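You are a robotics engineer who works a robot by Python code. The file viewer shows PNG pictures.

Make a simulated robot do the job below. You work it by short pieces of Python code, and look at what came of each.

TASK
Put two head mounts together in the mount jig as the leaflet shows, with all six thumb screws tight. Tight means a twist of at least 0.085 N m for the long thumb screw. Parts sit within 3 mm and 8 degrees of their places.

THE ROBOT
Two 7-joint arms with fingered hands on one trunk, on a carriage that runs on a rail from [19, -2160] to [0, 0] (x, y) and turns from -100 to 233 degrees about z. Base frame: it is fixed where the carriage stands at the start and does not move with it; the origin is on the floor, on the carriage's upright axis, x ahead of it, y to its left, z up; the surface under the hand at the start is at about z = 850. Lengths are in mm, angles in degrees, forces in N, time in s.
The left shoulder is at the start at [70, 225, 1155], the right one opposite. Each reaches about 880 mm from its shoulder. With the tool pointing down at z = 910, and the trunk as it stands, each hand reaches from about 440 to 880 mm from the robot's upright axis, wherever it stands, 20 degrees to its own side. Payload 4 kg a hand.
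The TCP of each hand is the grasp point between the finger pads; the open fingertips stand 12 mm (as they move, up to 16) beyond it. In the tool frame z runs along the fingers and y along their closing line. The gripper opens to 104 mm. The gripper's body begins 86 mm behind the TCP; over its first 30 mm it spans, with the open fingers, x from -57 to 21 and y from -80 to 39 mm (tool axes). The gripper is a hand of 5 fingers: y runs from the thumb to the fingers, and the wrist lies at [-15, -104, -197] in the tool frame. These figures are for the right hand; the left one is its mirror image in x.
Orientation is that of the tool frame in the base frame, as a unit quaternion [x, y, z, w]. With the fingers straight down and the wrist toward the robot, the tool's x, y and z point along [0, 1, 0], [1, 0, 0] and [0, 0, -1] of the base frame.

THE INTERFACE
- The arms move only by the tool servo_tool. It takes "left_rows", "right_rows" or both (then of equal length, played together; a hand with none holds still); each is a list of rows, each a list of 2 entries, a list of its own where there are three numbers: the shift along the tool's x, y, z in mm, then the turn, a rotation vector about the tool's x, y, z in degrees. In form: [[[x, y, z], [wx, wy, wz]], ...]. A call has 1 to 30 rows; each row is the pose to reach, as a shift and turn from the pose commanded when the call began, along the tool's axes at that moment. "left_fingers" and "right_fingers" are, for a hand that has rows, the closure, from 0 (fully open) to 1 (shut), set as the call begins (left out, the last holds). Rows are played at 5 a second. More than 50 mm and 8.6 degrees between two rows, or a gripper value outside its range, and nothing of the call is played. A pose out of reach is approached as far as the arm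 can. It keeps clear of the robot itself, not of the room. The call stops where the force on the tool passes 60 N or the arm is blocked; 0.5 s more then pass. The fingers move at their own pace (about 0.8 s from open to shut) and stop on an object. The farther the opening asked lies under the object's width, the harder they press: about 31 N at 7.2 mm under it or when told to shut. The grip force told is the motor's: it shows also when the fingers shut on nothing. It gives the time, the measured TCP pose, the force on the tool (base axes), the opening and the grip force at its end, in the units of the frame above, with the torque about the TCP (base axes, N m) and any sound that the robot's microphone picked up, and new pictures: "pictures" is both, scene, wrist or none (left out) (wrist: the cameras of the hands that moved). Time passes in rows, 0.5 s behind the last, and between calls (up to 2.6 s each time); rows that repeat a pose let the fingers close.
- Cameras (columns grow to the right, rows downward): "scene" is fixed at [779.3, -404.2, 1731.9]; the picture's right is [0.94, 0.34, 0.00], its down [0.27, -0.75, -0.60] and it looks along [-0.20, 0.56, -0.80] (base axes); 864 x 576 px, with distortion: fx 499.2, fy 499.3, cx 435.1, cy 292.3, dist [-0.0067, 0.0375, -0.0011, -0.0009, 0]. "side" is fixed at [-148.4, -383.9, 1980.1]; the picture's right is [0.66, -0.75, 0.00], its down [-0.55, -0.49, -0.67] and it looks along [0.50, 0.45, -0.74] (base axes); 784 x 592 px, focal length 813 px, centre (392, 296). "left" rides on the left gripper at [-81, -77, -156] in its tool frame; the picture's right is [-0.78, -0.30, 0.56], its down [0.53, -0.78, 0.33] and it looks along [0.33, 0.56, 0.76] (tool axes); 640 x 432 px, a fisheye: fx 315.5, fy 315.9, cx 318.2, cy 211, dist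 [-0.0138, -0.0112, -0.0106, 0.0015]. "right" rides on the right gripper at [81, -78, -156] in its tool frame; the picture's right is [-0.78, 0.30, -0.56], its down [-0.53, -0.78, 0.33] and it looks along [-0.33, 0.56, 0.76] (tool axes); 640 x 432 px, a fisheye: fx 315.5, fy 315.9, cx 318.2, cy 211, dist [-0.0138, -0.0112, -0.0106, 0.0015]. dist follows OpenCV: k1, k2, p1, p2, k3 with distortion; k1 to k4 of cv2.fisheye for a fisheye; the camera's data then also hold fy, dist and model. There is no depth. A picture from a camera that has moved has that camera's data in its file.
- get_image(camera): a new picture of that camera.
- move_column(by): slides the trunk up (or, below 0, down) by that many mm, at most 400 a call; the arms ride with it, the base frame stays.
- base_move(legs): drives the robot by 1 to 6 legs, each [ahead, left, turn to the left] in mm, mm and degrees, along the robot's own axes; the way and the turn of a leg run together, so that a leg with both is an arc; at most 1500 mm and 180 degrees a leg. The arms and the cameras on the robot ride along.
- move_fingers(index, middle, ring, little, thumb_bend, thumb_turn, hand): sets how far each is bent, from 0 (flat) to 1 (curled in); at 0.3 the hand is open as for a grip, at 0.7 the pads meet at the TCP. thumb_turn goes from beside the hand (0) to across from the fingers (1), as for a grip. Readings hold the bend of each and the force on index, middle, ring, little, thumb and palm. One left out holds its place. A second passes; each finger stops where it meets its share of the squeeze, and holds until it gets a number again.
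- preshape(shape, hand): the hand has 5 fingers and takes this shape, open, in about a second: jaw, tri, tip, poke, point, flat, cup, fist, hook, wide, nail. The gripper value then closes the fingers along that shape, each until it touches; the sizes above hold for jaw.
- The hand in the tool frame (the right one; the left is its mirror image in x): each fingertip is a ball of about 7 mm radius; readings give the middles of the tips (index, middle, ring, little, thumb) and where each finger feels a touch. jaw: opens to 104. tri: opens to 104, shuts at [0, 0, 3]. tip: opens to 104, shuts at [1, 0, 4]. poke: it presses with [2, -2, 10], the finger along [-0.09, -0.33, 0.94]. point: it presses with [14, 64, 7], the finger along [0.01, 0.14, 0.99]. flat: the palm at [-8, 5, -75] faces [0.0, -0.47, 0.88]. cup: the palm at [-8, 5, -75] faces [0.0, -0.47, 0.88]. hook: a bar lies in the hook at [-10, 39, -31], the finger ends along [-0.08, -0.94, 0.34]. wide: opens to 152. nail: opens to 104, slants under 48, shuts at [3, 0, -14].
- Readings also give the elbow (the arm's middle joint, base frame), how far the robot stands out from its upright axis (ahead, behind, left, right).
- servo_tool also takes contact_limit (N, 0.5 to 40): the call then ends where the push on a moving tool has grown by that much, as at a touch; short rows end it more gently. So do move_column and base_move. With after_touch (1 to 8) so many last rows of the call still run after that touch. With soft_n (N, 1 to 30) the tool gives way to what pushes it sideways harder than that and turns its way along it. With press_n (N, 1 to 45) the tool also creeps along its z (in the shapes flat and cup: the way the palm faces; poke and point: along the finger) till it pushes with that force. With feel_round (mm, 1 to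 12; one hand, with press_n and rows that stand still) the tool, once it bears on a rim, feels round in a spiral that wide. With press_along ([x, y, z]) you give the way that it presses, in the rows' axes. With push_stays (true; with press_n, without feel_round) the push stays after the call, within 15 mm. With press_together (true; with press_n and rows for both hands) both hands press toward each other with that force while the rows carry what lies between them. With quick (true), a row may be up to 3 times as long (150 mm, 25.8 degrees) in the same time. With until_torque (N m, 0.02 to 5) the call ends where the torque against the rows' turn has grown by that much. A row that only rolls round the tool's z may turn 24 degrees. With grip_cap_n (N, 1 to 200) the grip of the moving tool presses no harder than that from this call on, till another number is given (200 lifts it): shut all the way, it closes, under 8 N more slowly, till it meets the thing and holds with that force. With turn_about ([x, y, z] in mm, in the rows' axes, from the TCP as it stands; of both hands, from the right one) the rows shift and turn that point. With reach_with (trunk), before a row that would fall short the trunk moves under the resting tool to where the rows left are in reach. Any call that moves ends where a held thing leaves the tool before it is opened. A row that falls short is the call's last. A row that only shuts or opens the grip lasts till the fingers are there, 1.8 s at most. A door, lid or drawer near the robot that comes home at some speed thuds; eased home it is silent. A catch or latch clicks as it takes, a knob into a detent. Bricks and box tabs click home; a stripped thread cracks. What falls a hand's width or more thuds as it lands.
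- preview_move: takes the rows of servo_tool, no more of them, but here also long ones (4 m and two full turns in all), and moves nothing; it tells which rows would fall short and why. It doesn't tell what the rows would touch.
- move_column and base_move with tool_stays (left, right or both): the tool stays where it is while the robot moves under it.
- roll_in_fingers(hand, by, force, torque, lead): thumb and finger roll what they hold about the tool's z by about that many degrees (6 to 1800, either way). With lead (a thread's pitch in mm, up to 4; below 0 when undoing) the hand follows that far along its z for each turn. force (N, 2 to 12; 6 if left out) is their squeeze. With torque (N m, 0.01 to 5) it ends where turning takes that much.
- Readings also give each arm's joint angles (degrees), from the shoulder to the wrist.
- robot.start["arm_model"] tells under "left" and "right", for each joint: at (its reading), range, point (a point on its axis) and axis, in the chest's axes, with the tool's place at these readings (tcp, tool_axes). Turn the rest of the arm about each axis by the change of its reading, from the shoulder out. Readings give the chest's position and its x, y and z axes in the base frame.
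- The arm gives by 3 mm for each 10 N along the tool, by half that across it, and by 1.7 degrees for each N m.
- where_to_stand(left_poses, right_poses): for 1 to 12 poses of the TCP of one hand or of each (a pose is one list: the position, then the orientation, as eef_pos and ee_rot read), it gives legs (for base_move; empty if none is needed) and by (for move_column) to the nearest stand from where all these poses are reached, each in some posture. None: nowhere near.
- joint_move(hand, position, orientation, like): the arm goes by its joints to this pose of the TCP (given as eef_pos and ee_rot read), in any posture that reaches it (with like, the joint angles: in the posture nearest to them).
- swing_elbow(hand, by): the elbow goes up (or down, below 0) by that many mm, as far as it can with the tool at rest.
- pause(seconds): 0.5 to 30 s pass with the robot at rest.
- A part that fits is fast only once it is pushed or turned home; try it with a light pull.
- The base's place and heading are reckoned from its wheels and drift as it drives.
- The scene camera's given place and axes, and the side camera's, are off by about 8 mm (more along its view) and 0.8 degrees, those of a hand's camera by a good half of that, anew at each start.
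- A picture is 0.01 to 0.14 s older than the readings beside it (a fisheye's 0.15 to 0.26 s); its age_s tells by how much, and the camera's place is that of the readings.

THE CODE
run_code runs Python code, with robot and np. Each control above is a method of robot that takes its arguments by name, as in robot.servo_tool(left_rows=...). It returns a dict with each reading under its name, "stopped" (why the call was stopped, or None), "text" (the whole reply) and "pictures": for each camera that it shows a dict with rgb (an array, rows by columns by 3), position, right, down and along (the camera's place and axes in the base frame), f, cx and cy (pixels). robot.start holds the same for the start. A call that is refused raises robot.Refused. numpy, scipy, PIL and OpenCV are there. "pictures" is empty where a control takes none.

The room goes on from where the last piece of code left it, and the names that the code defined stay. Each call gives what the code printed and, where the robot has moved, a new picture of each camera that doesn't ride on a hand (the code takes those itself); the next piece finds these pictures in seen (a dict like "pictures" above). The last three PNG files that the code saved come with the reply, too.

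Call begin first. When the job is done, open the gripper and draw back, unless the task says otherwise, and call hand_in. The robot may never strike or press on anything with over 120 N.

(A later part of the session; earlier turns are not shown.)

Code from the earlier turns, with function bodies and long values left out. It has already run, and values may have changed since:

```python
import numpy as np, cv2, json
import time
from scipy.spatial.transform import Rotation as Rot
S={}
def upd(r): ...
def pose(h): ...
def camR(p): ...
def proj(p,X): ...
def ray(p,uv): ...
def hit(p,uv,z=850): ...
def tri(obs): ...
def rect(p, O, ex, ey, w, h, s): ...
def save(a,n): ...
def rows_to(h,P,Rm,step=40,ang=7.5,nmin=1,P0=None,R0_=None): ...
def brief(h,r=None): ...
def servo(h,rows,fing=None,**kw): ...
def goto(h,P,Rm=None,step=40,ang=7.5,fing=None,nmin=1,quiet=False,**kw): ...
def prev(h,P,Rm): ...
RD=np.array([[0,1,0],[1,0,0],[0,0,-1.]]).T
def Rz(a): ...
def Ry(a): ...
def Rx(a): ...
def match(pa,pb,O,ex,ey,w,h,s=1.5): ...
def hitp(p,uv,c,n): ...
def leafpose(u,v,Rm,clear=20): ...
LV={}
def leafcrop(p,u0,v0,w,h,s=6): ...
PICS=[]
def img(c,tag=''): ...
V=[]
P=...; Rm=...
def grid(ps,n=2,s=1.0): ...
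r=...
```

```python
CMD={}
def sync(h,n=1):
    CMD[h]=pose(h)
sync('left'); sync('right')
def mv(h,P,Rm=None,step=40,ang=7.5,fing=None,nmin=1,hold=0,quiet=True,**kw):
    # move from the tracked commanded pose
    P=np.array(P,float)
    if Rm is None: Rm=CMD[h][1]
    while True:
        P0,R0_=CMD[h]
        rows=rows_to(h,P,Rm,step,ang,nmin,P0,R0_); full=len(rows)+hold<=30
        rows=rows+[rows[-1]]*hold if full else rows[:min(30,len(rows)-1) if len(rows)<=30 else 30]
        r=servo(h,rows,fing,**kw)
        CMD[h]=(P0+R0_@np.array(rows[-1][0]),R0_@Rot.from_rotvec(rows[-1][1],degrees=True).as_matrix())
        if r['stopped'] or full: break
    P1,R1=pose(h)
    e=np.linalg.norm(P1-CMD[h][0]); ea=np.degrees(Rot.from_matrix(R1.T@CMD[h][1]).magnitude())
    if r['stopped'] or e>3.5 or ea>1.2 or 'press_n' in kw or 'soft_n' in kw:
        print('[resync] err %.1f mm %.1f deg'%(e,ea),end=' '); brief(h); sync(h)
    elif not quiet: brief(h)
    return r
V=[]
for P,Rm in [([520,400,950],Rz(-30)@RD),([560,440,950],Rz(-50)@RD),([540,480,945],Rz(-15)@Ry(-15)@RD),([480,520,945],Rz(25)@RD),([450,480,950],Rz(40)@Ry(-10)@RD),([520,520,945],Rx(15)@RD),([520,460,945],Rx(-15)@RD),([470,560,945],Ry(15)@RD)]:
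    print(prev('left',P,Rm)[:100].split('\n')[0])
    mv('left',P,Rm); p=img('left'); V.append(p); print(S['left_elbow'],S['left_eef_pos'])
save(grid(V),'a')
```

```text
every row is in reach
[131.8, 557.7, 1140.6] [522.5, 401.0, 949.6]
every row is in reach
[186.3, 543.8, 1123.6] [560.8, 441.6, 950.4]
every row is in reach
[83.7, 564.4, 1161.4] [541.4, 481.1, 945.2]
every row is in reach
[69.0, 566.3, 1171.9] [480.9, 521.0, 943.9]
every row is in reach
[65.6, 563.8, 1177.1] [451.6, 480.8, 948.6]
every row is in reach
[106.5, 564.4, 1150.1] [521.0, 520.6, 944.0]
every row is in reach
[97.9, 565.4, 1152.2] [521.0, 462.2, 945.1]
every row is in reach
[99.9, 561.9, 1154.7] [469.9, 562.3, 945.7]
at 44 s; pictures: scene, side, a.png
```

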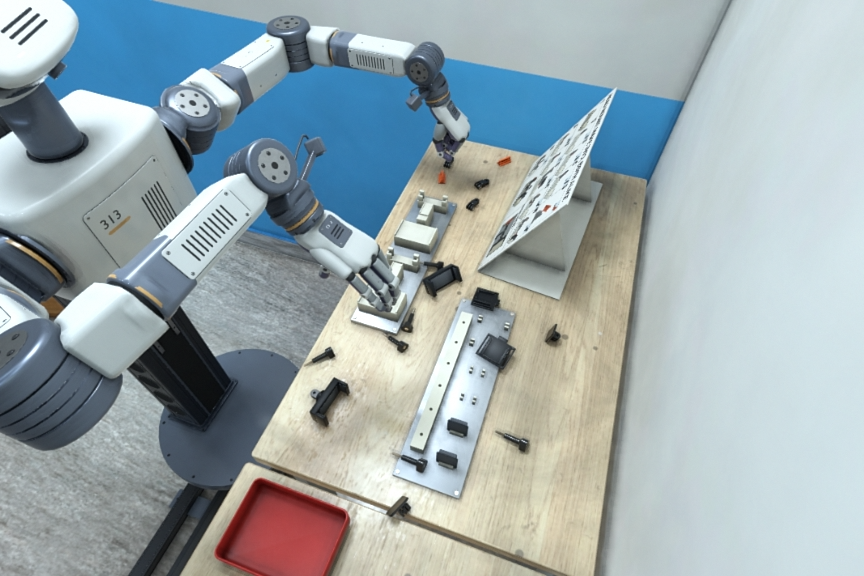

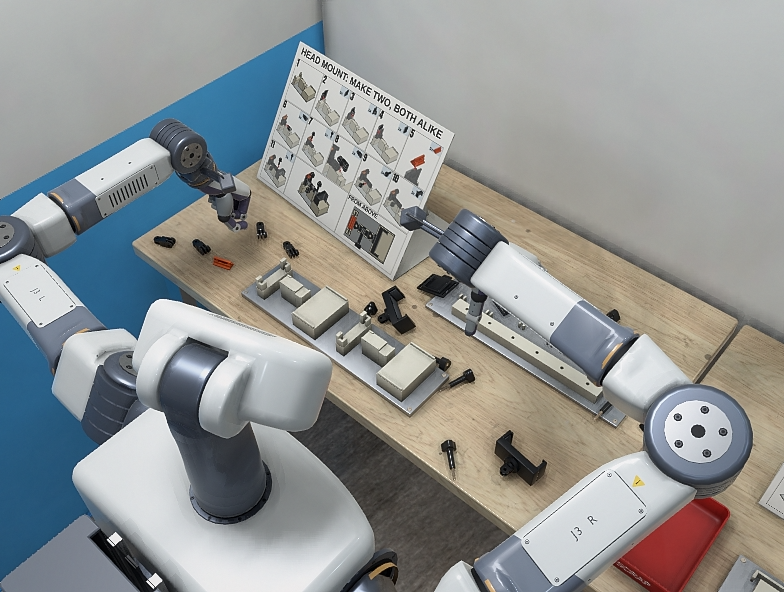

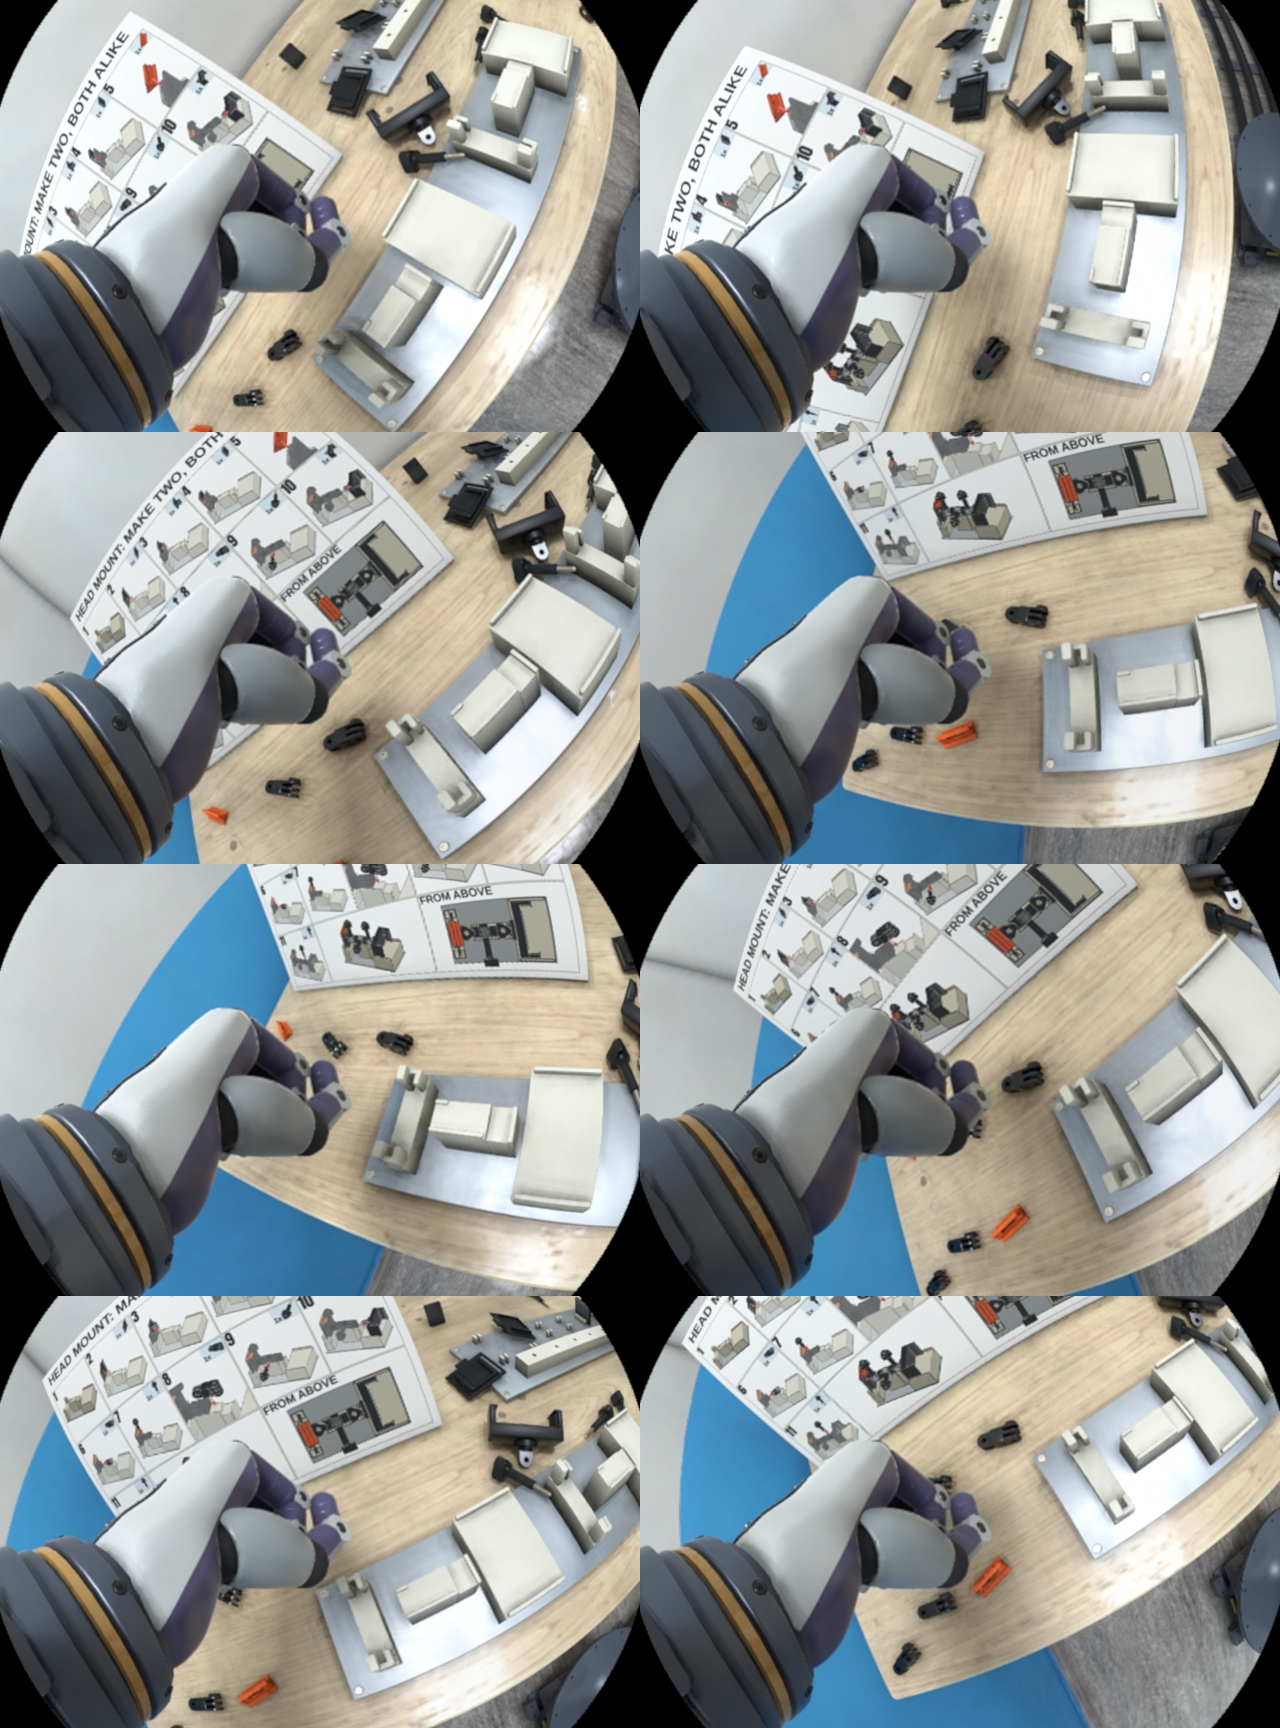

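```python
mv('left',[450,600,1050],RD)
upd(robot.preshape(shape='fist',hand='right'))
V=[]
for P,Rm in [([520,0,980],RD),([520,110,960],RD),([530,200,960],Rz(20)@RD),([640,140,960],Rz(15)@RD),([740,140,960],Rz(15)@RD),([760,20,950],RD),([740,-100,950],RD),([720,-220,950],RD),([720,-320,950],RD),([560,-250,950],RD),([520,-130,950],RD),([540,-50,950],Rz(-25)@RD)]:
    t=prev('right',P,Rm)[:100].split('\n')[0]
    if 'every' not in t: print(P,t); continue
    mv('right',P,Rm); p=img('right'); V.append(p); print(p['id'],S['right_elbow'],S['right_eef_pos'])
save(grid(V[:6]),'a'); save(grid(V[6:]),'b')
```

```text
22 [388.4, -336.1, 1219.9] [519.9, -2.2, 981.7]
23 [406.6, -220.5, 1207.8] [520.2, 109.9, 957.9]
24 [405.5, -168.0, 1170.8] [532.1, 200.0, 960.7]
25 [410.3, -191.3, 1166.8] [642.3, 140.0, 960.6]
26 [381.4, -86.1, 1153.8] [741.4, 137.1, 959.5]
27 [409.5, -201.3, 1157.0] [759.4, 18.7, 950.0]
28 [392.8, -327.6, 1157.1] [740.4, -102.3, 949.7]
29 [351.7, -417.2, 1156.2] [721.0, -218.5, 950.7]
30 [317.3, -456.7, 1150.6] [718.1, -320.2, 951.8]
31 [247.0, -511.7, 1156.4] [558.6, -252.5, 951.2]
32 [325.6, -453.6, 1155.6] [519.7, -129.6, 949.4]
33 [391.3, -332.9, 1154.8] [539.5, -50.2, 951.4]
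at 63 s; pictures: scene, side, a.png, b.png
```

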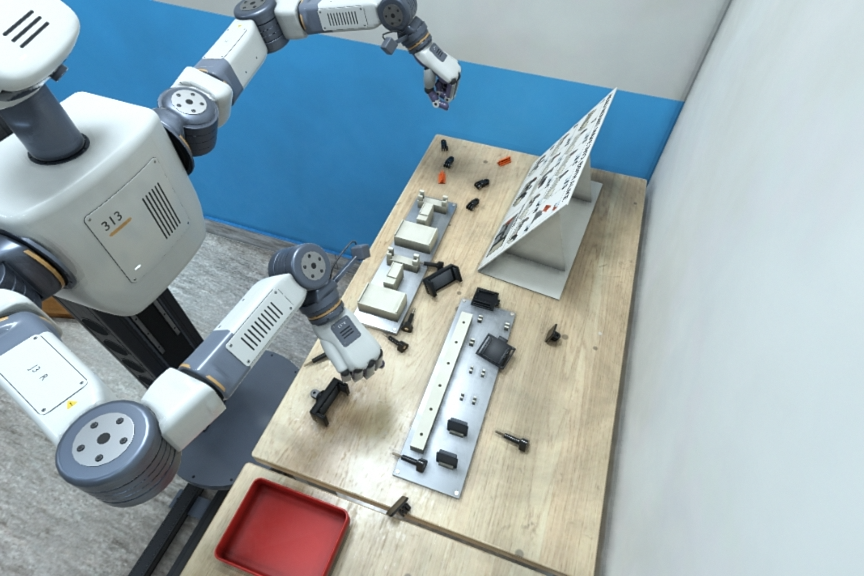

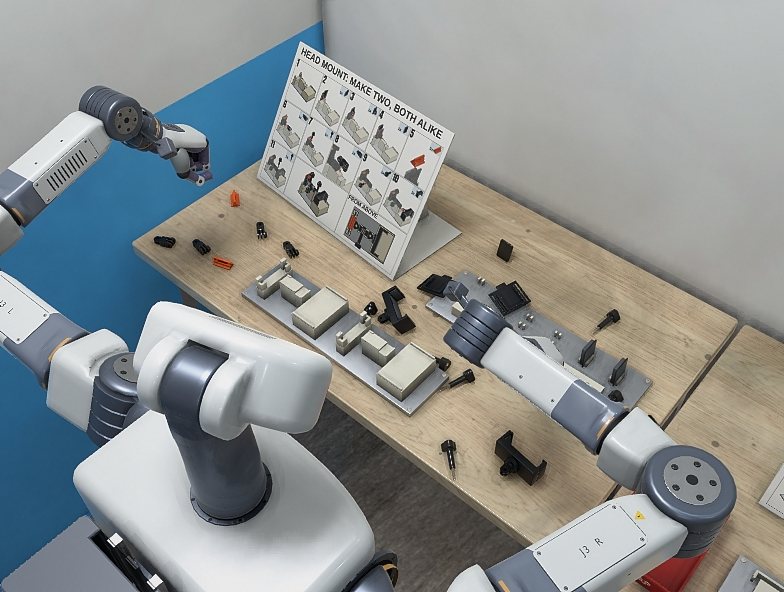

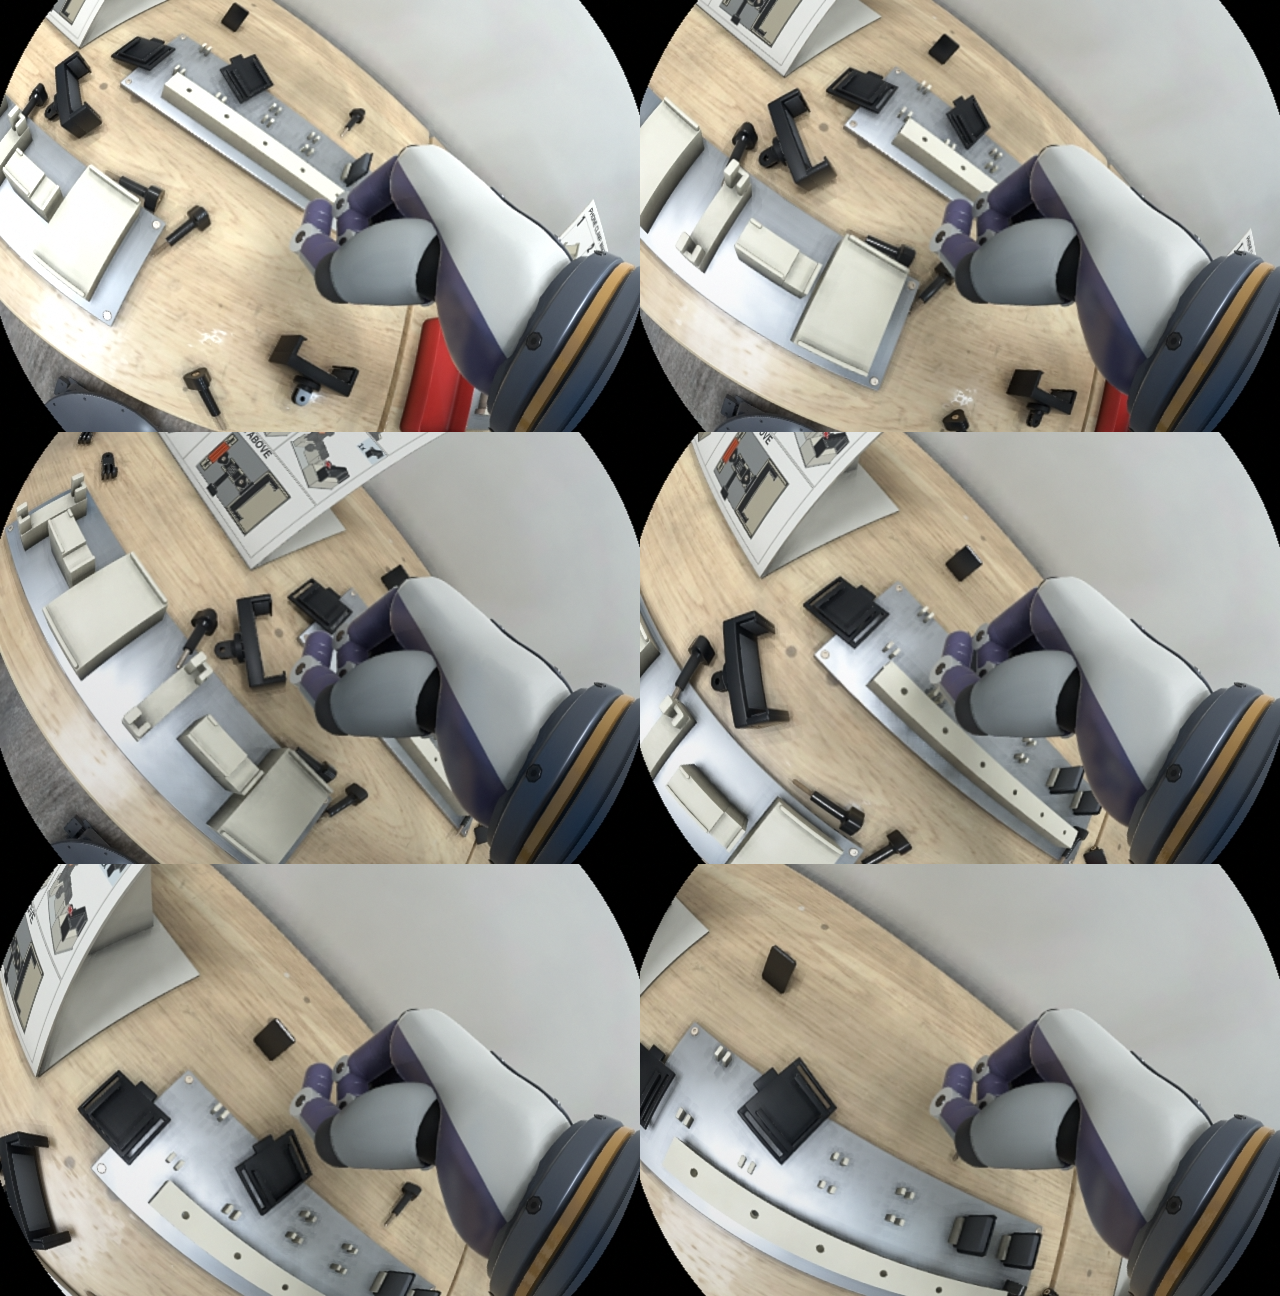

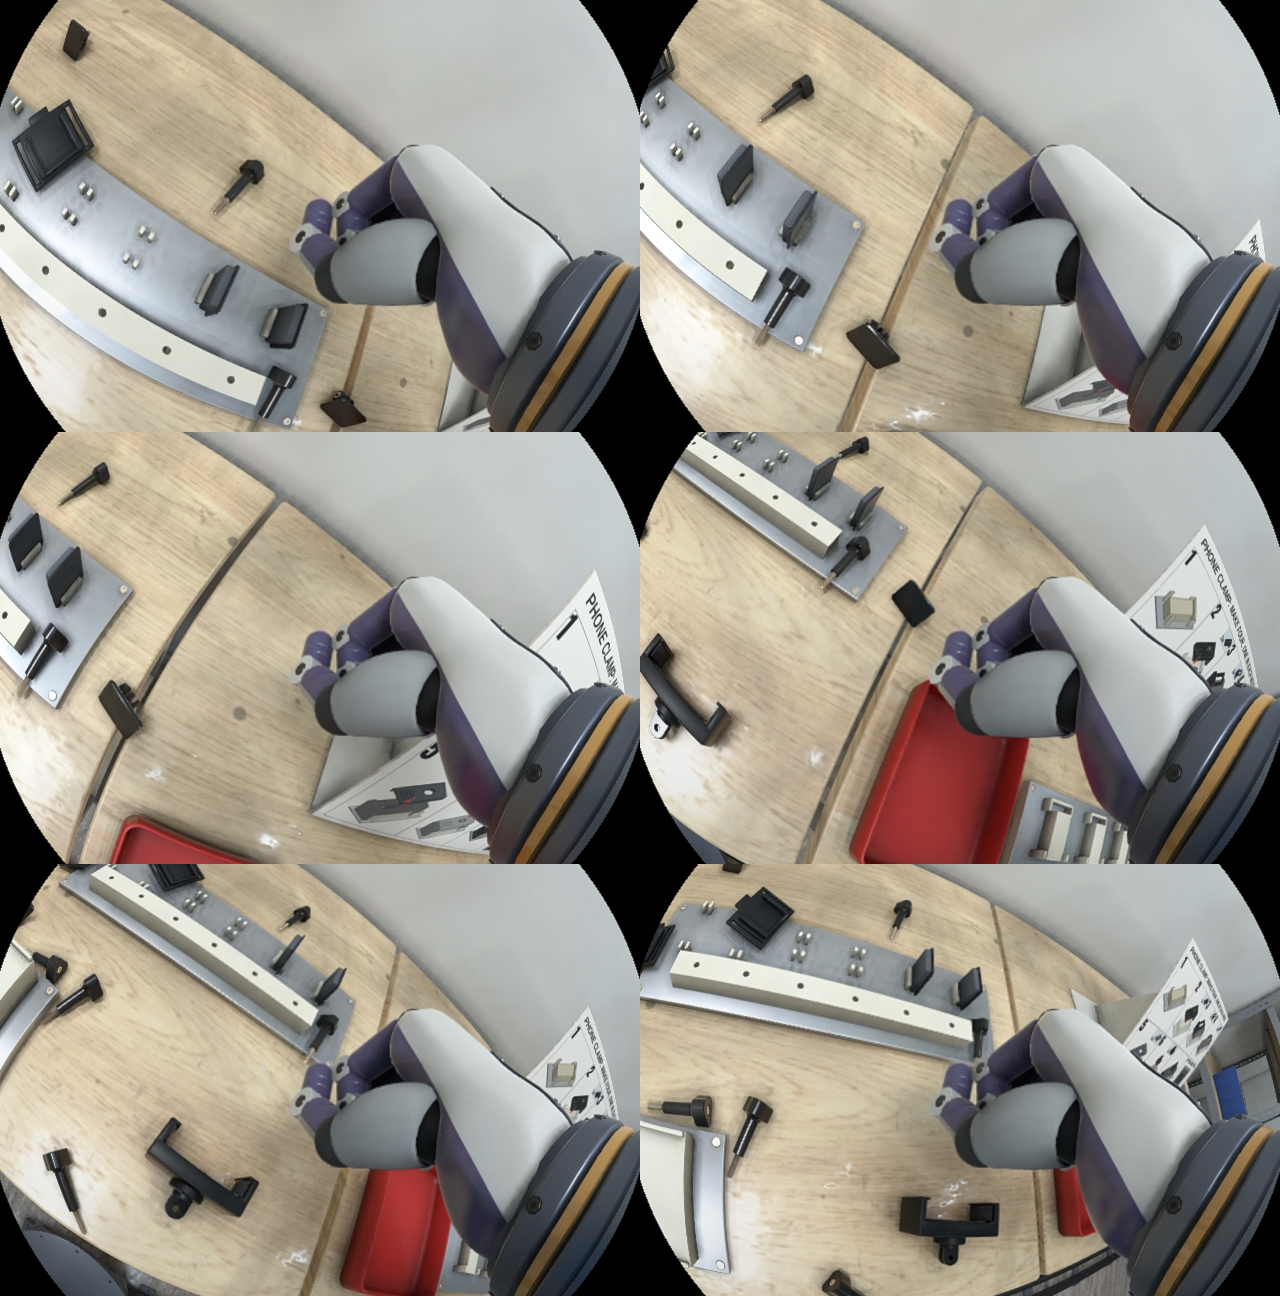

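```python
import os; print(os.cpu_count())
V=[]
for P,Rm in [([540,50,950],Rz(30)@RD),([560,100,950],Rz(55)@RD),([520,180,950],Rz(40)@Ry(-15)@RD),([520,260,950],Rz(25)@RD),([520,330,955],Rz(35)@RD),([480,120,950],Rx(15)@RD),([520,30,945],Rx(-15)@RD),([560,-40,945],Ry(15)@RD),([600,0,945],Ry(-20)@RD),([680,60,945],Rz(-30)@RD),([700,-60,945],Rz(35)@RD),([600,-100,945],Rz(-45)@RD)]:
    t=prev('right',P,Rm)[:100].split('\n')[0]
    if 'every' not in t: print(P,t); continue
    mv('right',P,Rm); p=img('right'); V.append(p); print(p['id'],S['right_elbow'],S['right_eef_pos'])
mv('right',[520,-200,1050],RD)
save(grid(V,3,0.6),'a')
import pickle; pickle.dump(PICS,open('pics.pkl','wb'))
```

```text
2
34 [395.2, -328.6, 1154.9] [540.8, 50.6, 948.8]
35 [402.9, -298.3, 1148.2] [559.7, 99.5, 949.4]
36 [405.7, -250.6, 1122.8] [518.3, 180.4, 949.9]
37 [390.6, -110.4, 1143.9] [519.9, 261.9, 950.0]
[520, 330, 955] right hand would fall short: row 1 (row 1: the arm would meet the robot's body; short by 28.0 mm and
[resync] err 3.6 mm 0.5 deg right pos [477.8 117.4 948.7] F [0.1, 0.7, 0.3] T [0.04, 0.02, -0.02] open 95.7 grip 0.0 ff [0.1, 0.0, 0.1, 0.1, 0.0, 0.0] stop None
38 [405.0, -265.5, 1101.8] [477.8, 117.4, 948.7]
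39 [408.3, -249.6, 1160.6] [521.1, 30.5, 946.0]
[resync] err 4.4 mm 0.5 deg right pos [563.9 -38.1 945.6] F [0.3, -0.1, 0.4] T [0.01, -0.01, -0.05] open 95.7 grip 0.0 ff [0.0, 0.0, 0.0, 0.0, 0.0, 0.0] stop None
40 [386.3, -346.1, 1140.8] [563.9, -38.1, 945.6]
41 [391.9, -332.7, 1122.4] [598.7, 1.5, 947.7]
[resync] err 3.7 mm 0.4 deg right pos [677.2  61.7 946.8] F [-0.5, -0.4, 0.3] T [0.03, -0.01, 0.02] open 95.7 grip 0.0 ff [0.0, 0.1, 0.0, 0.0, 0.0, 0.0] stop None
42 [405.5, -166.6, 1136.4] [677.2, 61.7, 946.8]
43 [387.3, -345.0, 1123.6] [702.1, -60.1, 944.5]
44 [392.1, -332.7, 1135.6] [600.7, -101.1, 944.4]
at 84 s; pictures: scene, side, a.png
```

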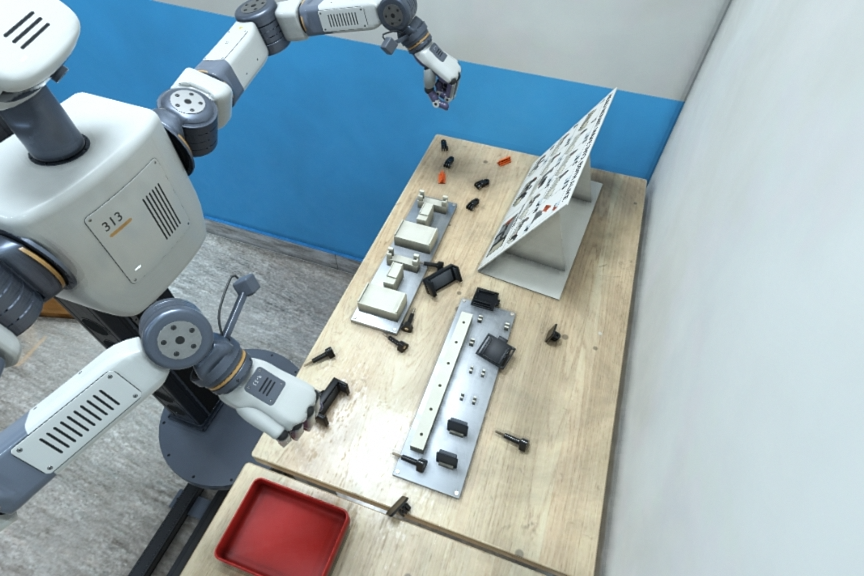

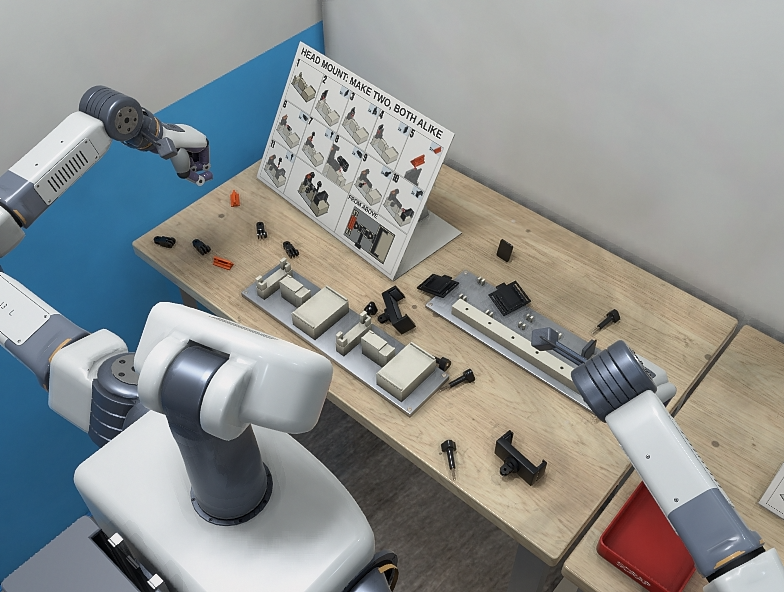

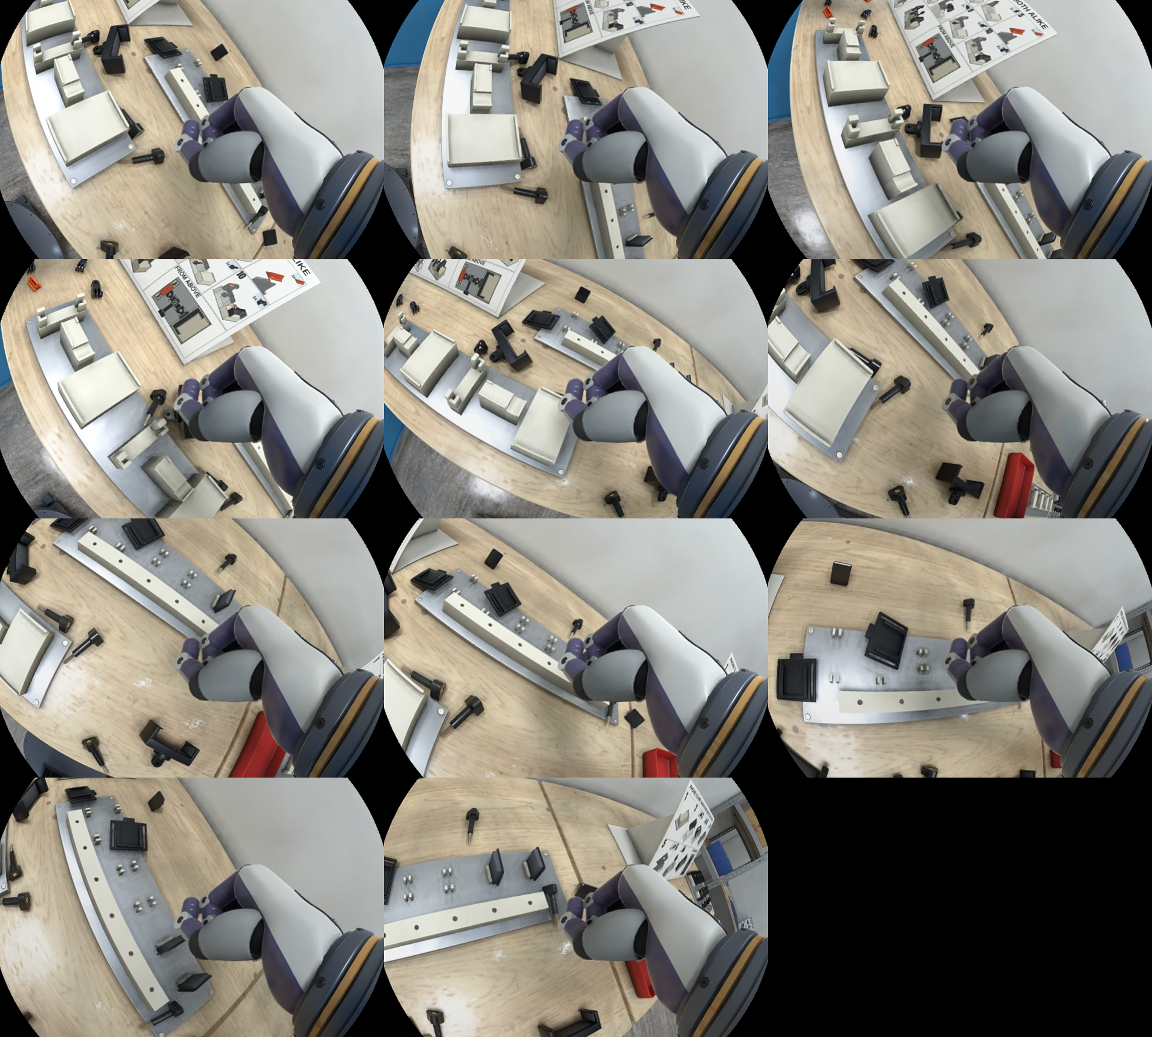

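```python
from scipy.optimize import least_squares
from scipy import sparse
import scipy.sparse.linalg as spl
X0,Y0,XW,YW=980,770,620,1100   # map: rows = X0-x, cols = Y0-y
ZT=850.
def mapgrid(s,z,x0=X0,y0=Y0,xw=XW,yw=YW):
    c,r=np.meshgrid(np.arange(int(yw*s))/s,np.arange(int(xw*s))/s)
    return np.stack([x0-r,y0-c,np.full_like(r,z)],-1)
def woodmask(rgb):
    f=cv2.GaussianBlur(rgb,(0,0),0.8).astype(float); R,G,B=f[...,0],f[...,1],f[...,2]
    m=(R>70)&((R-B)/(R+1)>0.10)&((R-B)/(R+1)<0.50)&(R>=G+4)&(G>B)&((R-G)/(R+1)<0.25)
    m=cv2.morphologyEx(m.astype(np.uint8),cv2.MORPH_OPEN,np.ones((9,9),np.uint8))
    return cv2.erode(m,np.ones((5,5),np.uint8))
def warp_hp(p,G,s,mask=None):
    # high-passed log picture on grid G, with validity and px/mm resolution
    sub=8; Gs=G[::1,::1]
    q=proj(p,G.reshape(-1,3)).reshape(G.shape[:2]+(2,)).astype(np.float32)
    g=np.log(p['rgb'].astype(np.float32).mean(2)+5)
    m=woodmask(p['rgb']) if mask is None else mask
    m=m.copy(); m[:3]=0; m[-3:]=0; m[:,:3]=0; m[:,-3:]=0
    a=cv2.remap(g,q[...,0],q[...,1],cv2.INTER_CUBIC); mm=cv2.remap(m,q[...,0],q[...,1],cv2.INTER_NEAREST).astype(np.float32)
    D=G-p['position']; d=np.linalg.norm(D,axis=2)
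    mm*=((D@p['along'])/d>0.45)
    res=(p['f']/d*np.sqrt(np.abs(D[...,2])/d)).astype(np.float32)
    w=cv2.GaussianBlur(mm,(0,0),4*s)+1e-4
    hp=(a-cv2.GaussianBlur(a*mm,(0,0),4*s)/w)*mm
    hp=cv2.GaussianBlur(np.clip(hp,-0.08,0.08),(0,0),0.6*s)*mm
    return hp,mm,res
t=time.time()
G1=mapgrid(1.0,ZT)
ids=[0,1,2,3,4,5]+list(range(14,45))
W={i:warp_hp(PICS[i],G1,1.0) for i in ids}
print(time.time()-t)
save(grid([np.repeat(np.clip(128+W[i][0]*3000,0,255).astype(np.uint8)[...,None],3,2)[200:,:700] for i in (1,3,16,37)]),'a')
```

```text
13.036421060562134
at 84 s; pictures: a.png
```

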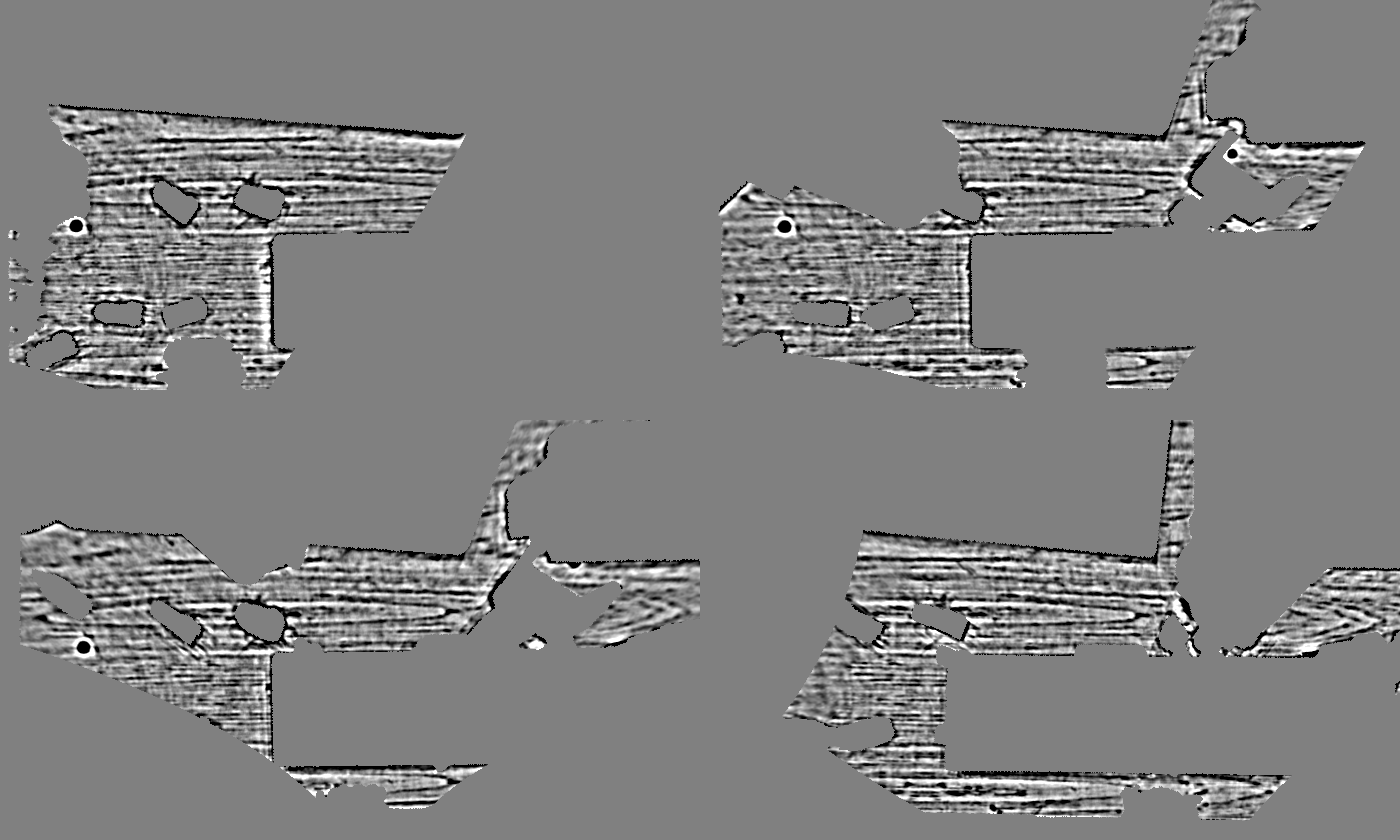

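```python
def patch_match(A,mA,B,mB,s,half,srch,stride,minncc=0.55,resmin=None):
    # returns list (r,c,dr,dc,Winfo)
    k=2*half+1
    vA=cv2.blur(cv2.erode(mA,np.ones((5,5))),(k,k)); vB=cv2.blur(cv2.erode(mB,np.ones((5,5))),(k,k))
    ok=(vA>0.97)&(vB>0.9)
    m=half+srch+1; out=[]
    rr,cc=np.nonzero(ok[m:-m:stride,m:-m:stride]); rr=rr*stride+m; cc=cc*stride+m
    for r,c in zip(rr,cc):
        T=A[r-half:r+half+1,c-half:c+half+1]; I=B[r-m+1:r+m,c-m+1:c+m]
        N=cv2.matchTemplate(I,T,cv2.TM_CCOEFF_NORMED); _,v,_,(x,y)=cv2.minMaxLoc(N)
        if v<minncc or x in(0,N.shape[1]-1) or y in(0,N.shape[0]-1): continue
        n=N[y-1:y+2,x-1:x+2].astype(float)
        g=np.array([n[2,1]-n[0,1],n[1,2]-n[1,0]])/2
        H=np.array([[n[2,1]+n[0,1]-2*n[1,1],(n[2,2]+n[0,0]-n[2,0]-n[0,2])/4],[0,n[1,2]+n[1,0]-2*n[1,1]]]); H[1,0]=H[0,1]
        ev,evec=np.linalg.eigh(-H)
        if ev[0]<=0.002: continue
        d=-np.linalg.solve(H,g)
        if np.abs(d).max()>1: continue
        Wm=(evec*np.sqrt(ev*v/(1.05-v)))@evec.T*s   # per mm
        out.append((r,c,y-srch+d[0],x-srch+d[1],Wm))
    return out
def camray(p,X):
    Y=(X-p['position'])@camR(p); return Y/np.linalg.norm(Y,axis=1,keepdims=True)
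def collect(W,ids,z,s,half,srch,stride,minres=0.6):
    M=[]
    for a,i in enumerate(ids):
        mi=W[i][1]*(W[i][2]>minres)
        for j in ids[a+1:]:
            mj=W[j][1]*(W[j][2]>minres); both=mi*mj
            if both.sum()<3000*s*s: continue
            rr=np.nonzero(both.any(1))[0]; cc=np.nonzero(both.any(0))[0]; pad=half+srch+3
            r0,r1,c0,c1=max(0,rr[0]-pad),rr[-1]+pad,max(0,cc[0]-pad),cc[-1]+pad; sl=(slice(r0,r1),slice(c0,c1))
            o=patch_match(W[i][0][sl],mi[sl],W[j][0][sl],mj[sl],s,half,srch,stride)
            if len(o)<3: continue
            q=np.array([x[:4] for x in o]); Wm=np.array([x[4] for x in o])
            Xa=np.stack([X0-(q[:,0]+r0)/s,Y0-(q[:,1]+c0)/s,np.full(len(q),z)],1); Xb=Xa-np.stack([q[:,2]/s,q[:,3]/s,0*q[:,0]],1)
            M.append((i,j,camray(PICS[i],Xa),camray(PICS[j],Xb),Wm))
    return M
for p in PICS:
    if 'pos0' not in p: p['pos0']=p['position'].copy(); p['C0']=Rot.from_matrix(camR(p)).as_matrix()
t=time.time(); M=collect(W,ids,ZT,1.0,15,9,20); print(time.time()-t,len(M),sum(len(m[2]) for m in M))
# nominal mounts
NOM={}
for h in('left','right'):
    ps=[p for p in PICS if p['cam']==h]
    NOM[h]=(np.mean([p['R'].T@(p['pos0']-p['P']) for p in ps],0),Rot.from_matrix([p['R'].T@p['C0'] for p in ps]).mean().as_matrix())
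    print(h,NOM[h][0],np.std([p['R'].T@(p['pos0']-p['P']) for p in ps],0),np.std([Rot.from_matrix(NOM[h][1].T@p['R'].T@p['C0']).as_rotvec(degrees=True) for p in ps],0))
```

```text
7.793662071228027 351 8090
left [ -81.665  -77.323 -155.432] [0.836 0.724 0.797] [0.073 0.069 0.092]
right [  81.387  -76.803 -155.603] [0.945 0.759 0.846] [0.06  0.066 0.079]
at 84 s; pictures: none, as the robot has not moved
```

```python
def rv(w): return Rot.from_rotvec(np.array(w,float),degrees=True).as_matrix()
def meas_tcp(p):
    t,C=NOM[p['cam']]
    R2=p['C0']@C.T; Rm=Rot.from_matrix([p['R'],R2]).mean().as_matrix()
    return (p['P']+p['pos0']-Rm@t)/2,Rm
HE={h:(NOM[h][0].copy(),NOM[h][1].copy()) for h in NOM}
def setcam(p,pos,C): p['position']=np.array(pos); p['right'],p['down'],p['along']=C.T.copy()
for i in ids:
    p=PICS[i]; p['Pm'],p['Rm']=meas_tcp(p)
def BA(M,ids,iters=8,sigp=0.8,siga=0.12,huber=1.0,verbose=True,fixz=False):
    global ZT
    n=len(ids); ix={i:k for k,i in enumerate(ids)}; N=6*n+13; hx={'left':6*n,'right':6*n+6}
    for it in range(iters):
        H=np.zeros((N,N)); b=np.zeros(N); allr=[]
        for i,j,di,dj,Wm in M:
            Js=[];Xs=[];Jz=[];hs=[]
            for k,d in((i,di),(j,dj)):
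                p=PICS[k]; D=d@camR(p).T; h_=p['position'][2]-ZT; t=-h_/D[:,2]; X=p['position']+D*t[:,None]
                A=np.zeros((len(D),2,3)); A[:,0,0]=1;A[:,1,1]=1;A[:,:,2]=-D[:,:2]/D[:,2:3]
                v=D*t[:,None]; Sk=np.zeros((len(D),3,3)); Sk[:,0,1]=v[:,2];Sk[:,0,2]=-v[:,1];Sk[:,1,0]=-v[:,2];Sk[:,1,2]=v[:,0];Sk[:,2,0]=v[:,1];Sk[:,2,1]=-v[:,0]
                Js.append(np.concatenate([A,A@Sk*np.pi/180],2)); Xs.append(X[:,:2]); Jz.append(-A[:,:,2:3]); hs.append(h_)
            e=Xs[0]-Xs[1]; J=np.concatenate([Js[0],-Js[1],Jz[0]-Jz[1]],2)
            hh=hs[0]+hs[1]; J[:,:,2]-=e/hh; J[:,:,8]-=e/hh; J[:,:,12]+=2*e/hh
            r=(Wm@e[...,None])[...,0]/0.25; J=Wm@J/0.25
            rn=np.linalg.norm(r,axis=1); c=max(huber,30*0.4**it); w=1/(1+(rn/c)**2)*0.3; allr.append(rn)
            idx=np.r_[6*ix[i]:6*ix[i]+6,6*ix[j]:6*ix[j]+6,N-1]
            H[np.ix_(idx,idx)]+=np.einsum('n,nka,nkb->ab',w,J,J); b[idx]+=np.einsum('n,nka,nk->a',w,J,r)
        pr=[]
        for i in ids:
            p=PICS[i]; t,C=HE[p['cam']]
            def f(x):
                Cw=rv(x[3:6])@camR(p); Rt=Cw@(rv(x[9:12])@C).T; Pt=p['position']+x[:3]-Rt@(t+x[6:9])
                return np.r_[(Pt-p['Pm'])/sigp,Rot.from_matrix(Rt@p['Rm'].T).as_rotvec(degrees=True)/siga]
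            r=f(np.zeros(12)); J=np.stack([(f(np.eye(12)[k]*1e-4)-r)/1e-4 for k in range(12)],1); pr.append(r*np.r_[[sigp]*3,[siga]*3])
            idx=np.r_[6*ix[i]:6*ix[i]+6,hx[p['cam']]:hx[p['cam']]+6]
            H[np.ix_(idx,idx)]+=J.T@J; b[idx]+=J.T@r
        for h in hx:
            r=np.r_[HE[h][0]-NOM[h][0],Rot.from_matrix(HE[h][1]@NOM[h][1].T).as_rotvec(degrees=True)]; w=1/np.r_[[5.]*3,[.6]*3]**2
            sl=slice(hx[h],hx[h]+6); H[sl,sl]+=np.diag(w); b[sl]+=w*r
        wz=1e4 if fixz else 1/9; H[-1,-1]+=wz; b[-1]+=wz*(0 if fixz else ZT-850)
        x=-np.linalg.solve(H,b)
        for i in ids:
            p=PICS[i]; d=x[6*ix[i]:6*ix[i]+6]; setcam(p,p['position']+d[:3],rv(d[3:])@camR(p))
        for h in hx: d=x[hx[h]:hx[h]+6]; HE[h]=(HE[h][0]+d[:3],rv(d[3:])@HE[h][1])
        ZT+=x[-1]
    if verbose:
        a=np.concatenate(allr); print('median r',np.median(a),'p90',np.percentile(a,90),'ZT',ZT,'prior rms',np.std(pr,0)); sd_=np.sqrt(np.diag(np.linalg.inv(H)))
        for h in hx: print(h,HE[h][0],HE[h][0]-NOM[h][0],Rot.from_matrix(HE[h][1]@NOM[h][1].T).as_rotvec(degrees=True),'sd',sd_[hx[h]:hx[h]+6])
        print('sd z',sd_[-1])
    return np.array(pr)
for i in ids: p=PICS[i]; setcam(p,p['pos0'],p['C0'])
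t=time.time(); pr=BA(M,ids); print(time.time()-t)
```

```text
median r 0.5230865792509898 p90 1.3942842081670515 ZT 851.8375008743009 prior rms [1.032 1.754 0.645 0.198 0.192 0.284]
left [ -80.142  -83.91  -162.017] [ 1.524 -6.587 -6.585] [ 0.026  0.311 -0.005] sd [0.488 0.484 0.947 0.048 0.041 0.057]
right [  79.077  -78.8   -153.288] [-2.31  -1.997  2.315] [-0.083 -0.487 -0.282] sd [0.397 0.391 0.928 0.031 0.03  0.051]
sd z 0.9231473057527652
2.185800075531006
at 84 s; pictures: none, as the robot has not moved
```

```python
t=time.time()
s=1.25; G1=mapgrid(s,ZT)
W={i:warp_hp(PICS[i],G1,s) for i in ids}
M=collect(W,ids,ZT,s,16,4,18,minres=0.65); print(time.time()-t,len(M),sum(len(m[2]) for m in M))
pr=BA(M,ids,sigp=1.2,siga=0.25)
for i,r in zip(ids,pr): print(i,PICS[i]['cam'][0],np.round(PICS[i]['Pm']),np.round(r,2),sum(len(m[2]) for m in M if i in m[:2]))
```

```text
28.53790259361267 406 19709
median r 0.48330331883185496 p90 1.166519580478213 ZT 850.3451419243461 prior rms [0.81  1.862 0.638 0.246 0.441 0.302]
left [ -80.034  -84.174 -160.278] [ 1.631 -6.85  -4.846] [-0.061  0.309  0.011] sd [0.71  0.7   1.297 0.068 0.068 0.094]
right [  79.087  -78.559 -151.98 ] [-2.3   -1.756  3.623] [-0.024 -0.474 -0.262] sd [0.587 0.581 1.281 0.053 0.053 0.084]
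sd z 1.2721273253175414
0 l [540. 758. 932.] [ 1.63 -0.26 -0.18 -0.21 -0.31 -0.05] 767
1 l [520. 681. 930.] [ 0.66 -0.43 -1.3  -0.01  0.03 -0.08] 1236
2 l [541. 602. 950.] [-0.11  0.17  0.05  0.03  0.05 -0.08] 1544
3 l [517. 500. 959.] [ 0.25  1.65 -0.41  0.09 -0.02 -0.06] 1408
4 l [501. 398. 962.] [-0.28 -0.66 -0.56  0.08  0.14 -0.1 ] 1101
5 l [520. 330. 971.] [-0.6  -0.13 -0.22  0.1   0.13 -0.07] 822
14 l [522. 401. 950.] [-0.37  0.26  0.53 -0.18  0.02  0.05] 702
15 l [561. 441. 950.] [ 0.46 -1.32  0.16 -0.03 -0.04  0.04] 1108
16 l [541. 481. 945.] [-0.22  0.13 -0.09 -0.04  0.14 -0.39] 1176
17 l [480. 522. 944.] [-0.6  -0.15  1.28 -0.09  0.21  0.1 ] 1368
18 l [452. 481. 950.] [-0.7   0.62  0.11 -0.17 -0.03 -0.15] 1208
19 l [521. 520. 944.] [-1.21 -0.44  0.25  0.03 -0.29  0.74] 1433
20 l [522. 462. 944.] [-0.95  0.55  0.1   0.79  0.01  0.02] 1064
21 l [470. 562. 946.] [ 0.42 -1.06  0.18 -0.39 -0.29 -0.02] 1358
22 r [519.  -2. 981.] [ 0.91  0.18 -0.52  0.04 -0.15 -0.1 ] 1317
23 r [520. 110. 958.] [ 0.07  1.3   0.07 -0.19 -0.06 -0.17] 1310
24 r [532. 200. 961.] [ 0.89  1.11 -0.36 -0.19 -0.03 -0.16] 1128
25 r [642. 141. 961.] [-0.12 -1.49 -0.3   0.02  0.06 -0.06] 1419
26 r [742. 137. 960.] [-0.42  0.56 -0.54 -0.05  0.03 -0.02] 401
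27 r [759.  19. 950.] [ 0.95  1.87 -0.13 -0.01 -0.22 -0.15] 555
28 r [ 740. -102.  949.] [ 1.72  4.84  0.23 -0.06 -0.15 -0.13] 639
29 r [ 721. -218.  951.] [-0.25 -2.59 -0.04  0.15 -0.13 -0.14] 559
30 r [ 718. -320.  952.] [ 0.05 -0.57  0.01  0.04 -0.15 -0.07] 276
31 r [ 558. -253.  951.] [-0.34 -0.15  1.25 -0.05 -0.41 -0.11] 911
32 r [ 520. -129.  949.] [ 0.   -2.72  0.78  0.05 -0.15 -0.04] 1383
33 r [540. -50. 951.] [-0.34 -0.23 -0.42 -0.02 -0.09 -0.11] 1197
34 r [541.  50. 949.] [-0.47  1.53 -0.01 -0.    0.38 -0.27] 1260
35 r [560.  99. 949.] [ 0.28  1.52  0.51  0.1  -0.13 -0.11] 962
36 r [519. 180. 949.] [ 0.83 -1.91 -0.21 -0.48  0.14  0.54] 558
37 r [519. 262. 950.] [ 0.59 -4.75 -1.99  0.66 -0.57  0.92] 1287
38 r [479. 118. 949.] [ 1.09  5.5   0.32 -0.65 -0.42  1.05] 746
39 r [522.  31. 946.] [ 0.04  0.68  0.58  0.11 -0.29 -0.1 ] 1136
40 r [564. -38. 946.] [-0.13 -0.62  0.88  0.11 -0.09 -0.06] 1363
41 r [599.   1. 947.] [-2.81 -3.31 -0.53  0.24  2.37 -0.1 ] 1178
42 r [678.  61. 947.] [-0.44  0.94 -0.87 -0.1   0.12 -0.23] 1321
43 r [702. -60. 945.] [-0.5  -0.18  0.43  0.14 -0.17 -0.18] 1113
44 r [ 601. -101.  944.] [ 0.01 -0.42  0.91 -0.06 -0.19 -0.15] 1104
at 84 s; pictures: none, as the robot has not moved
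```

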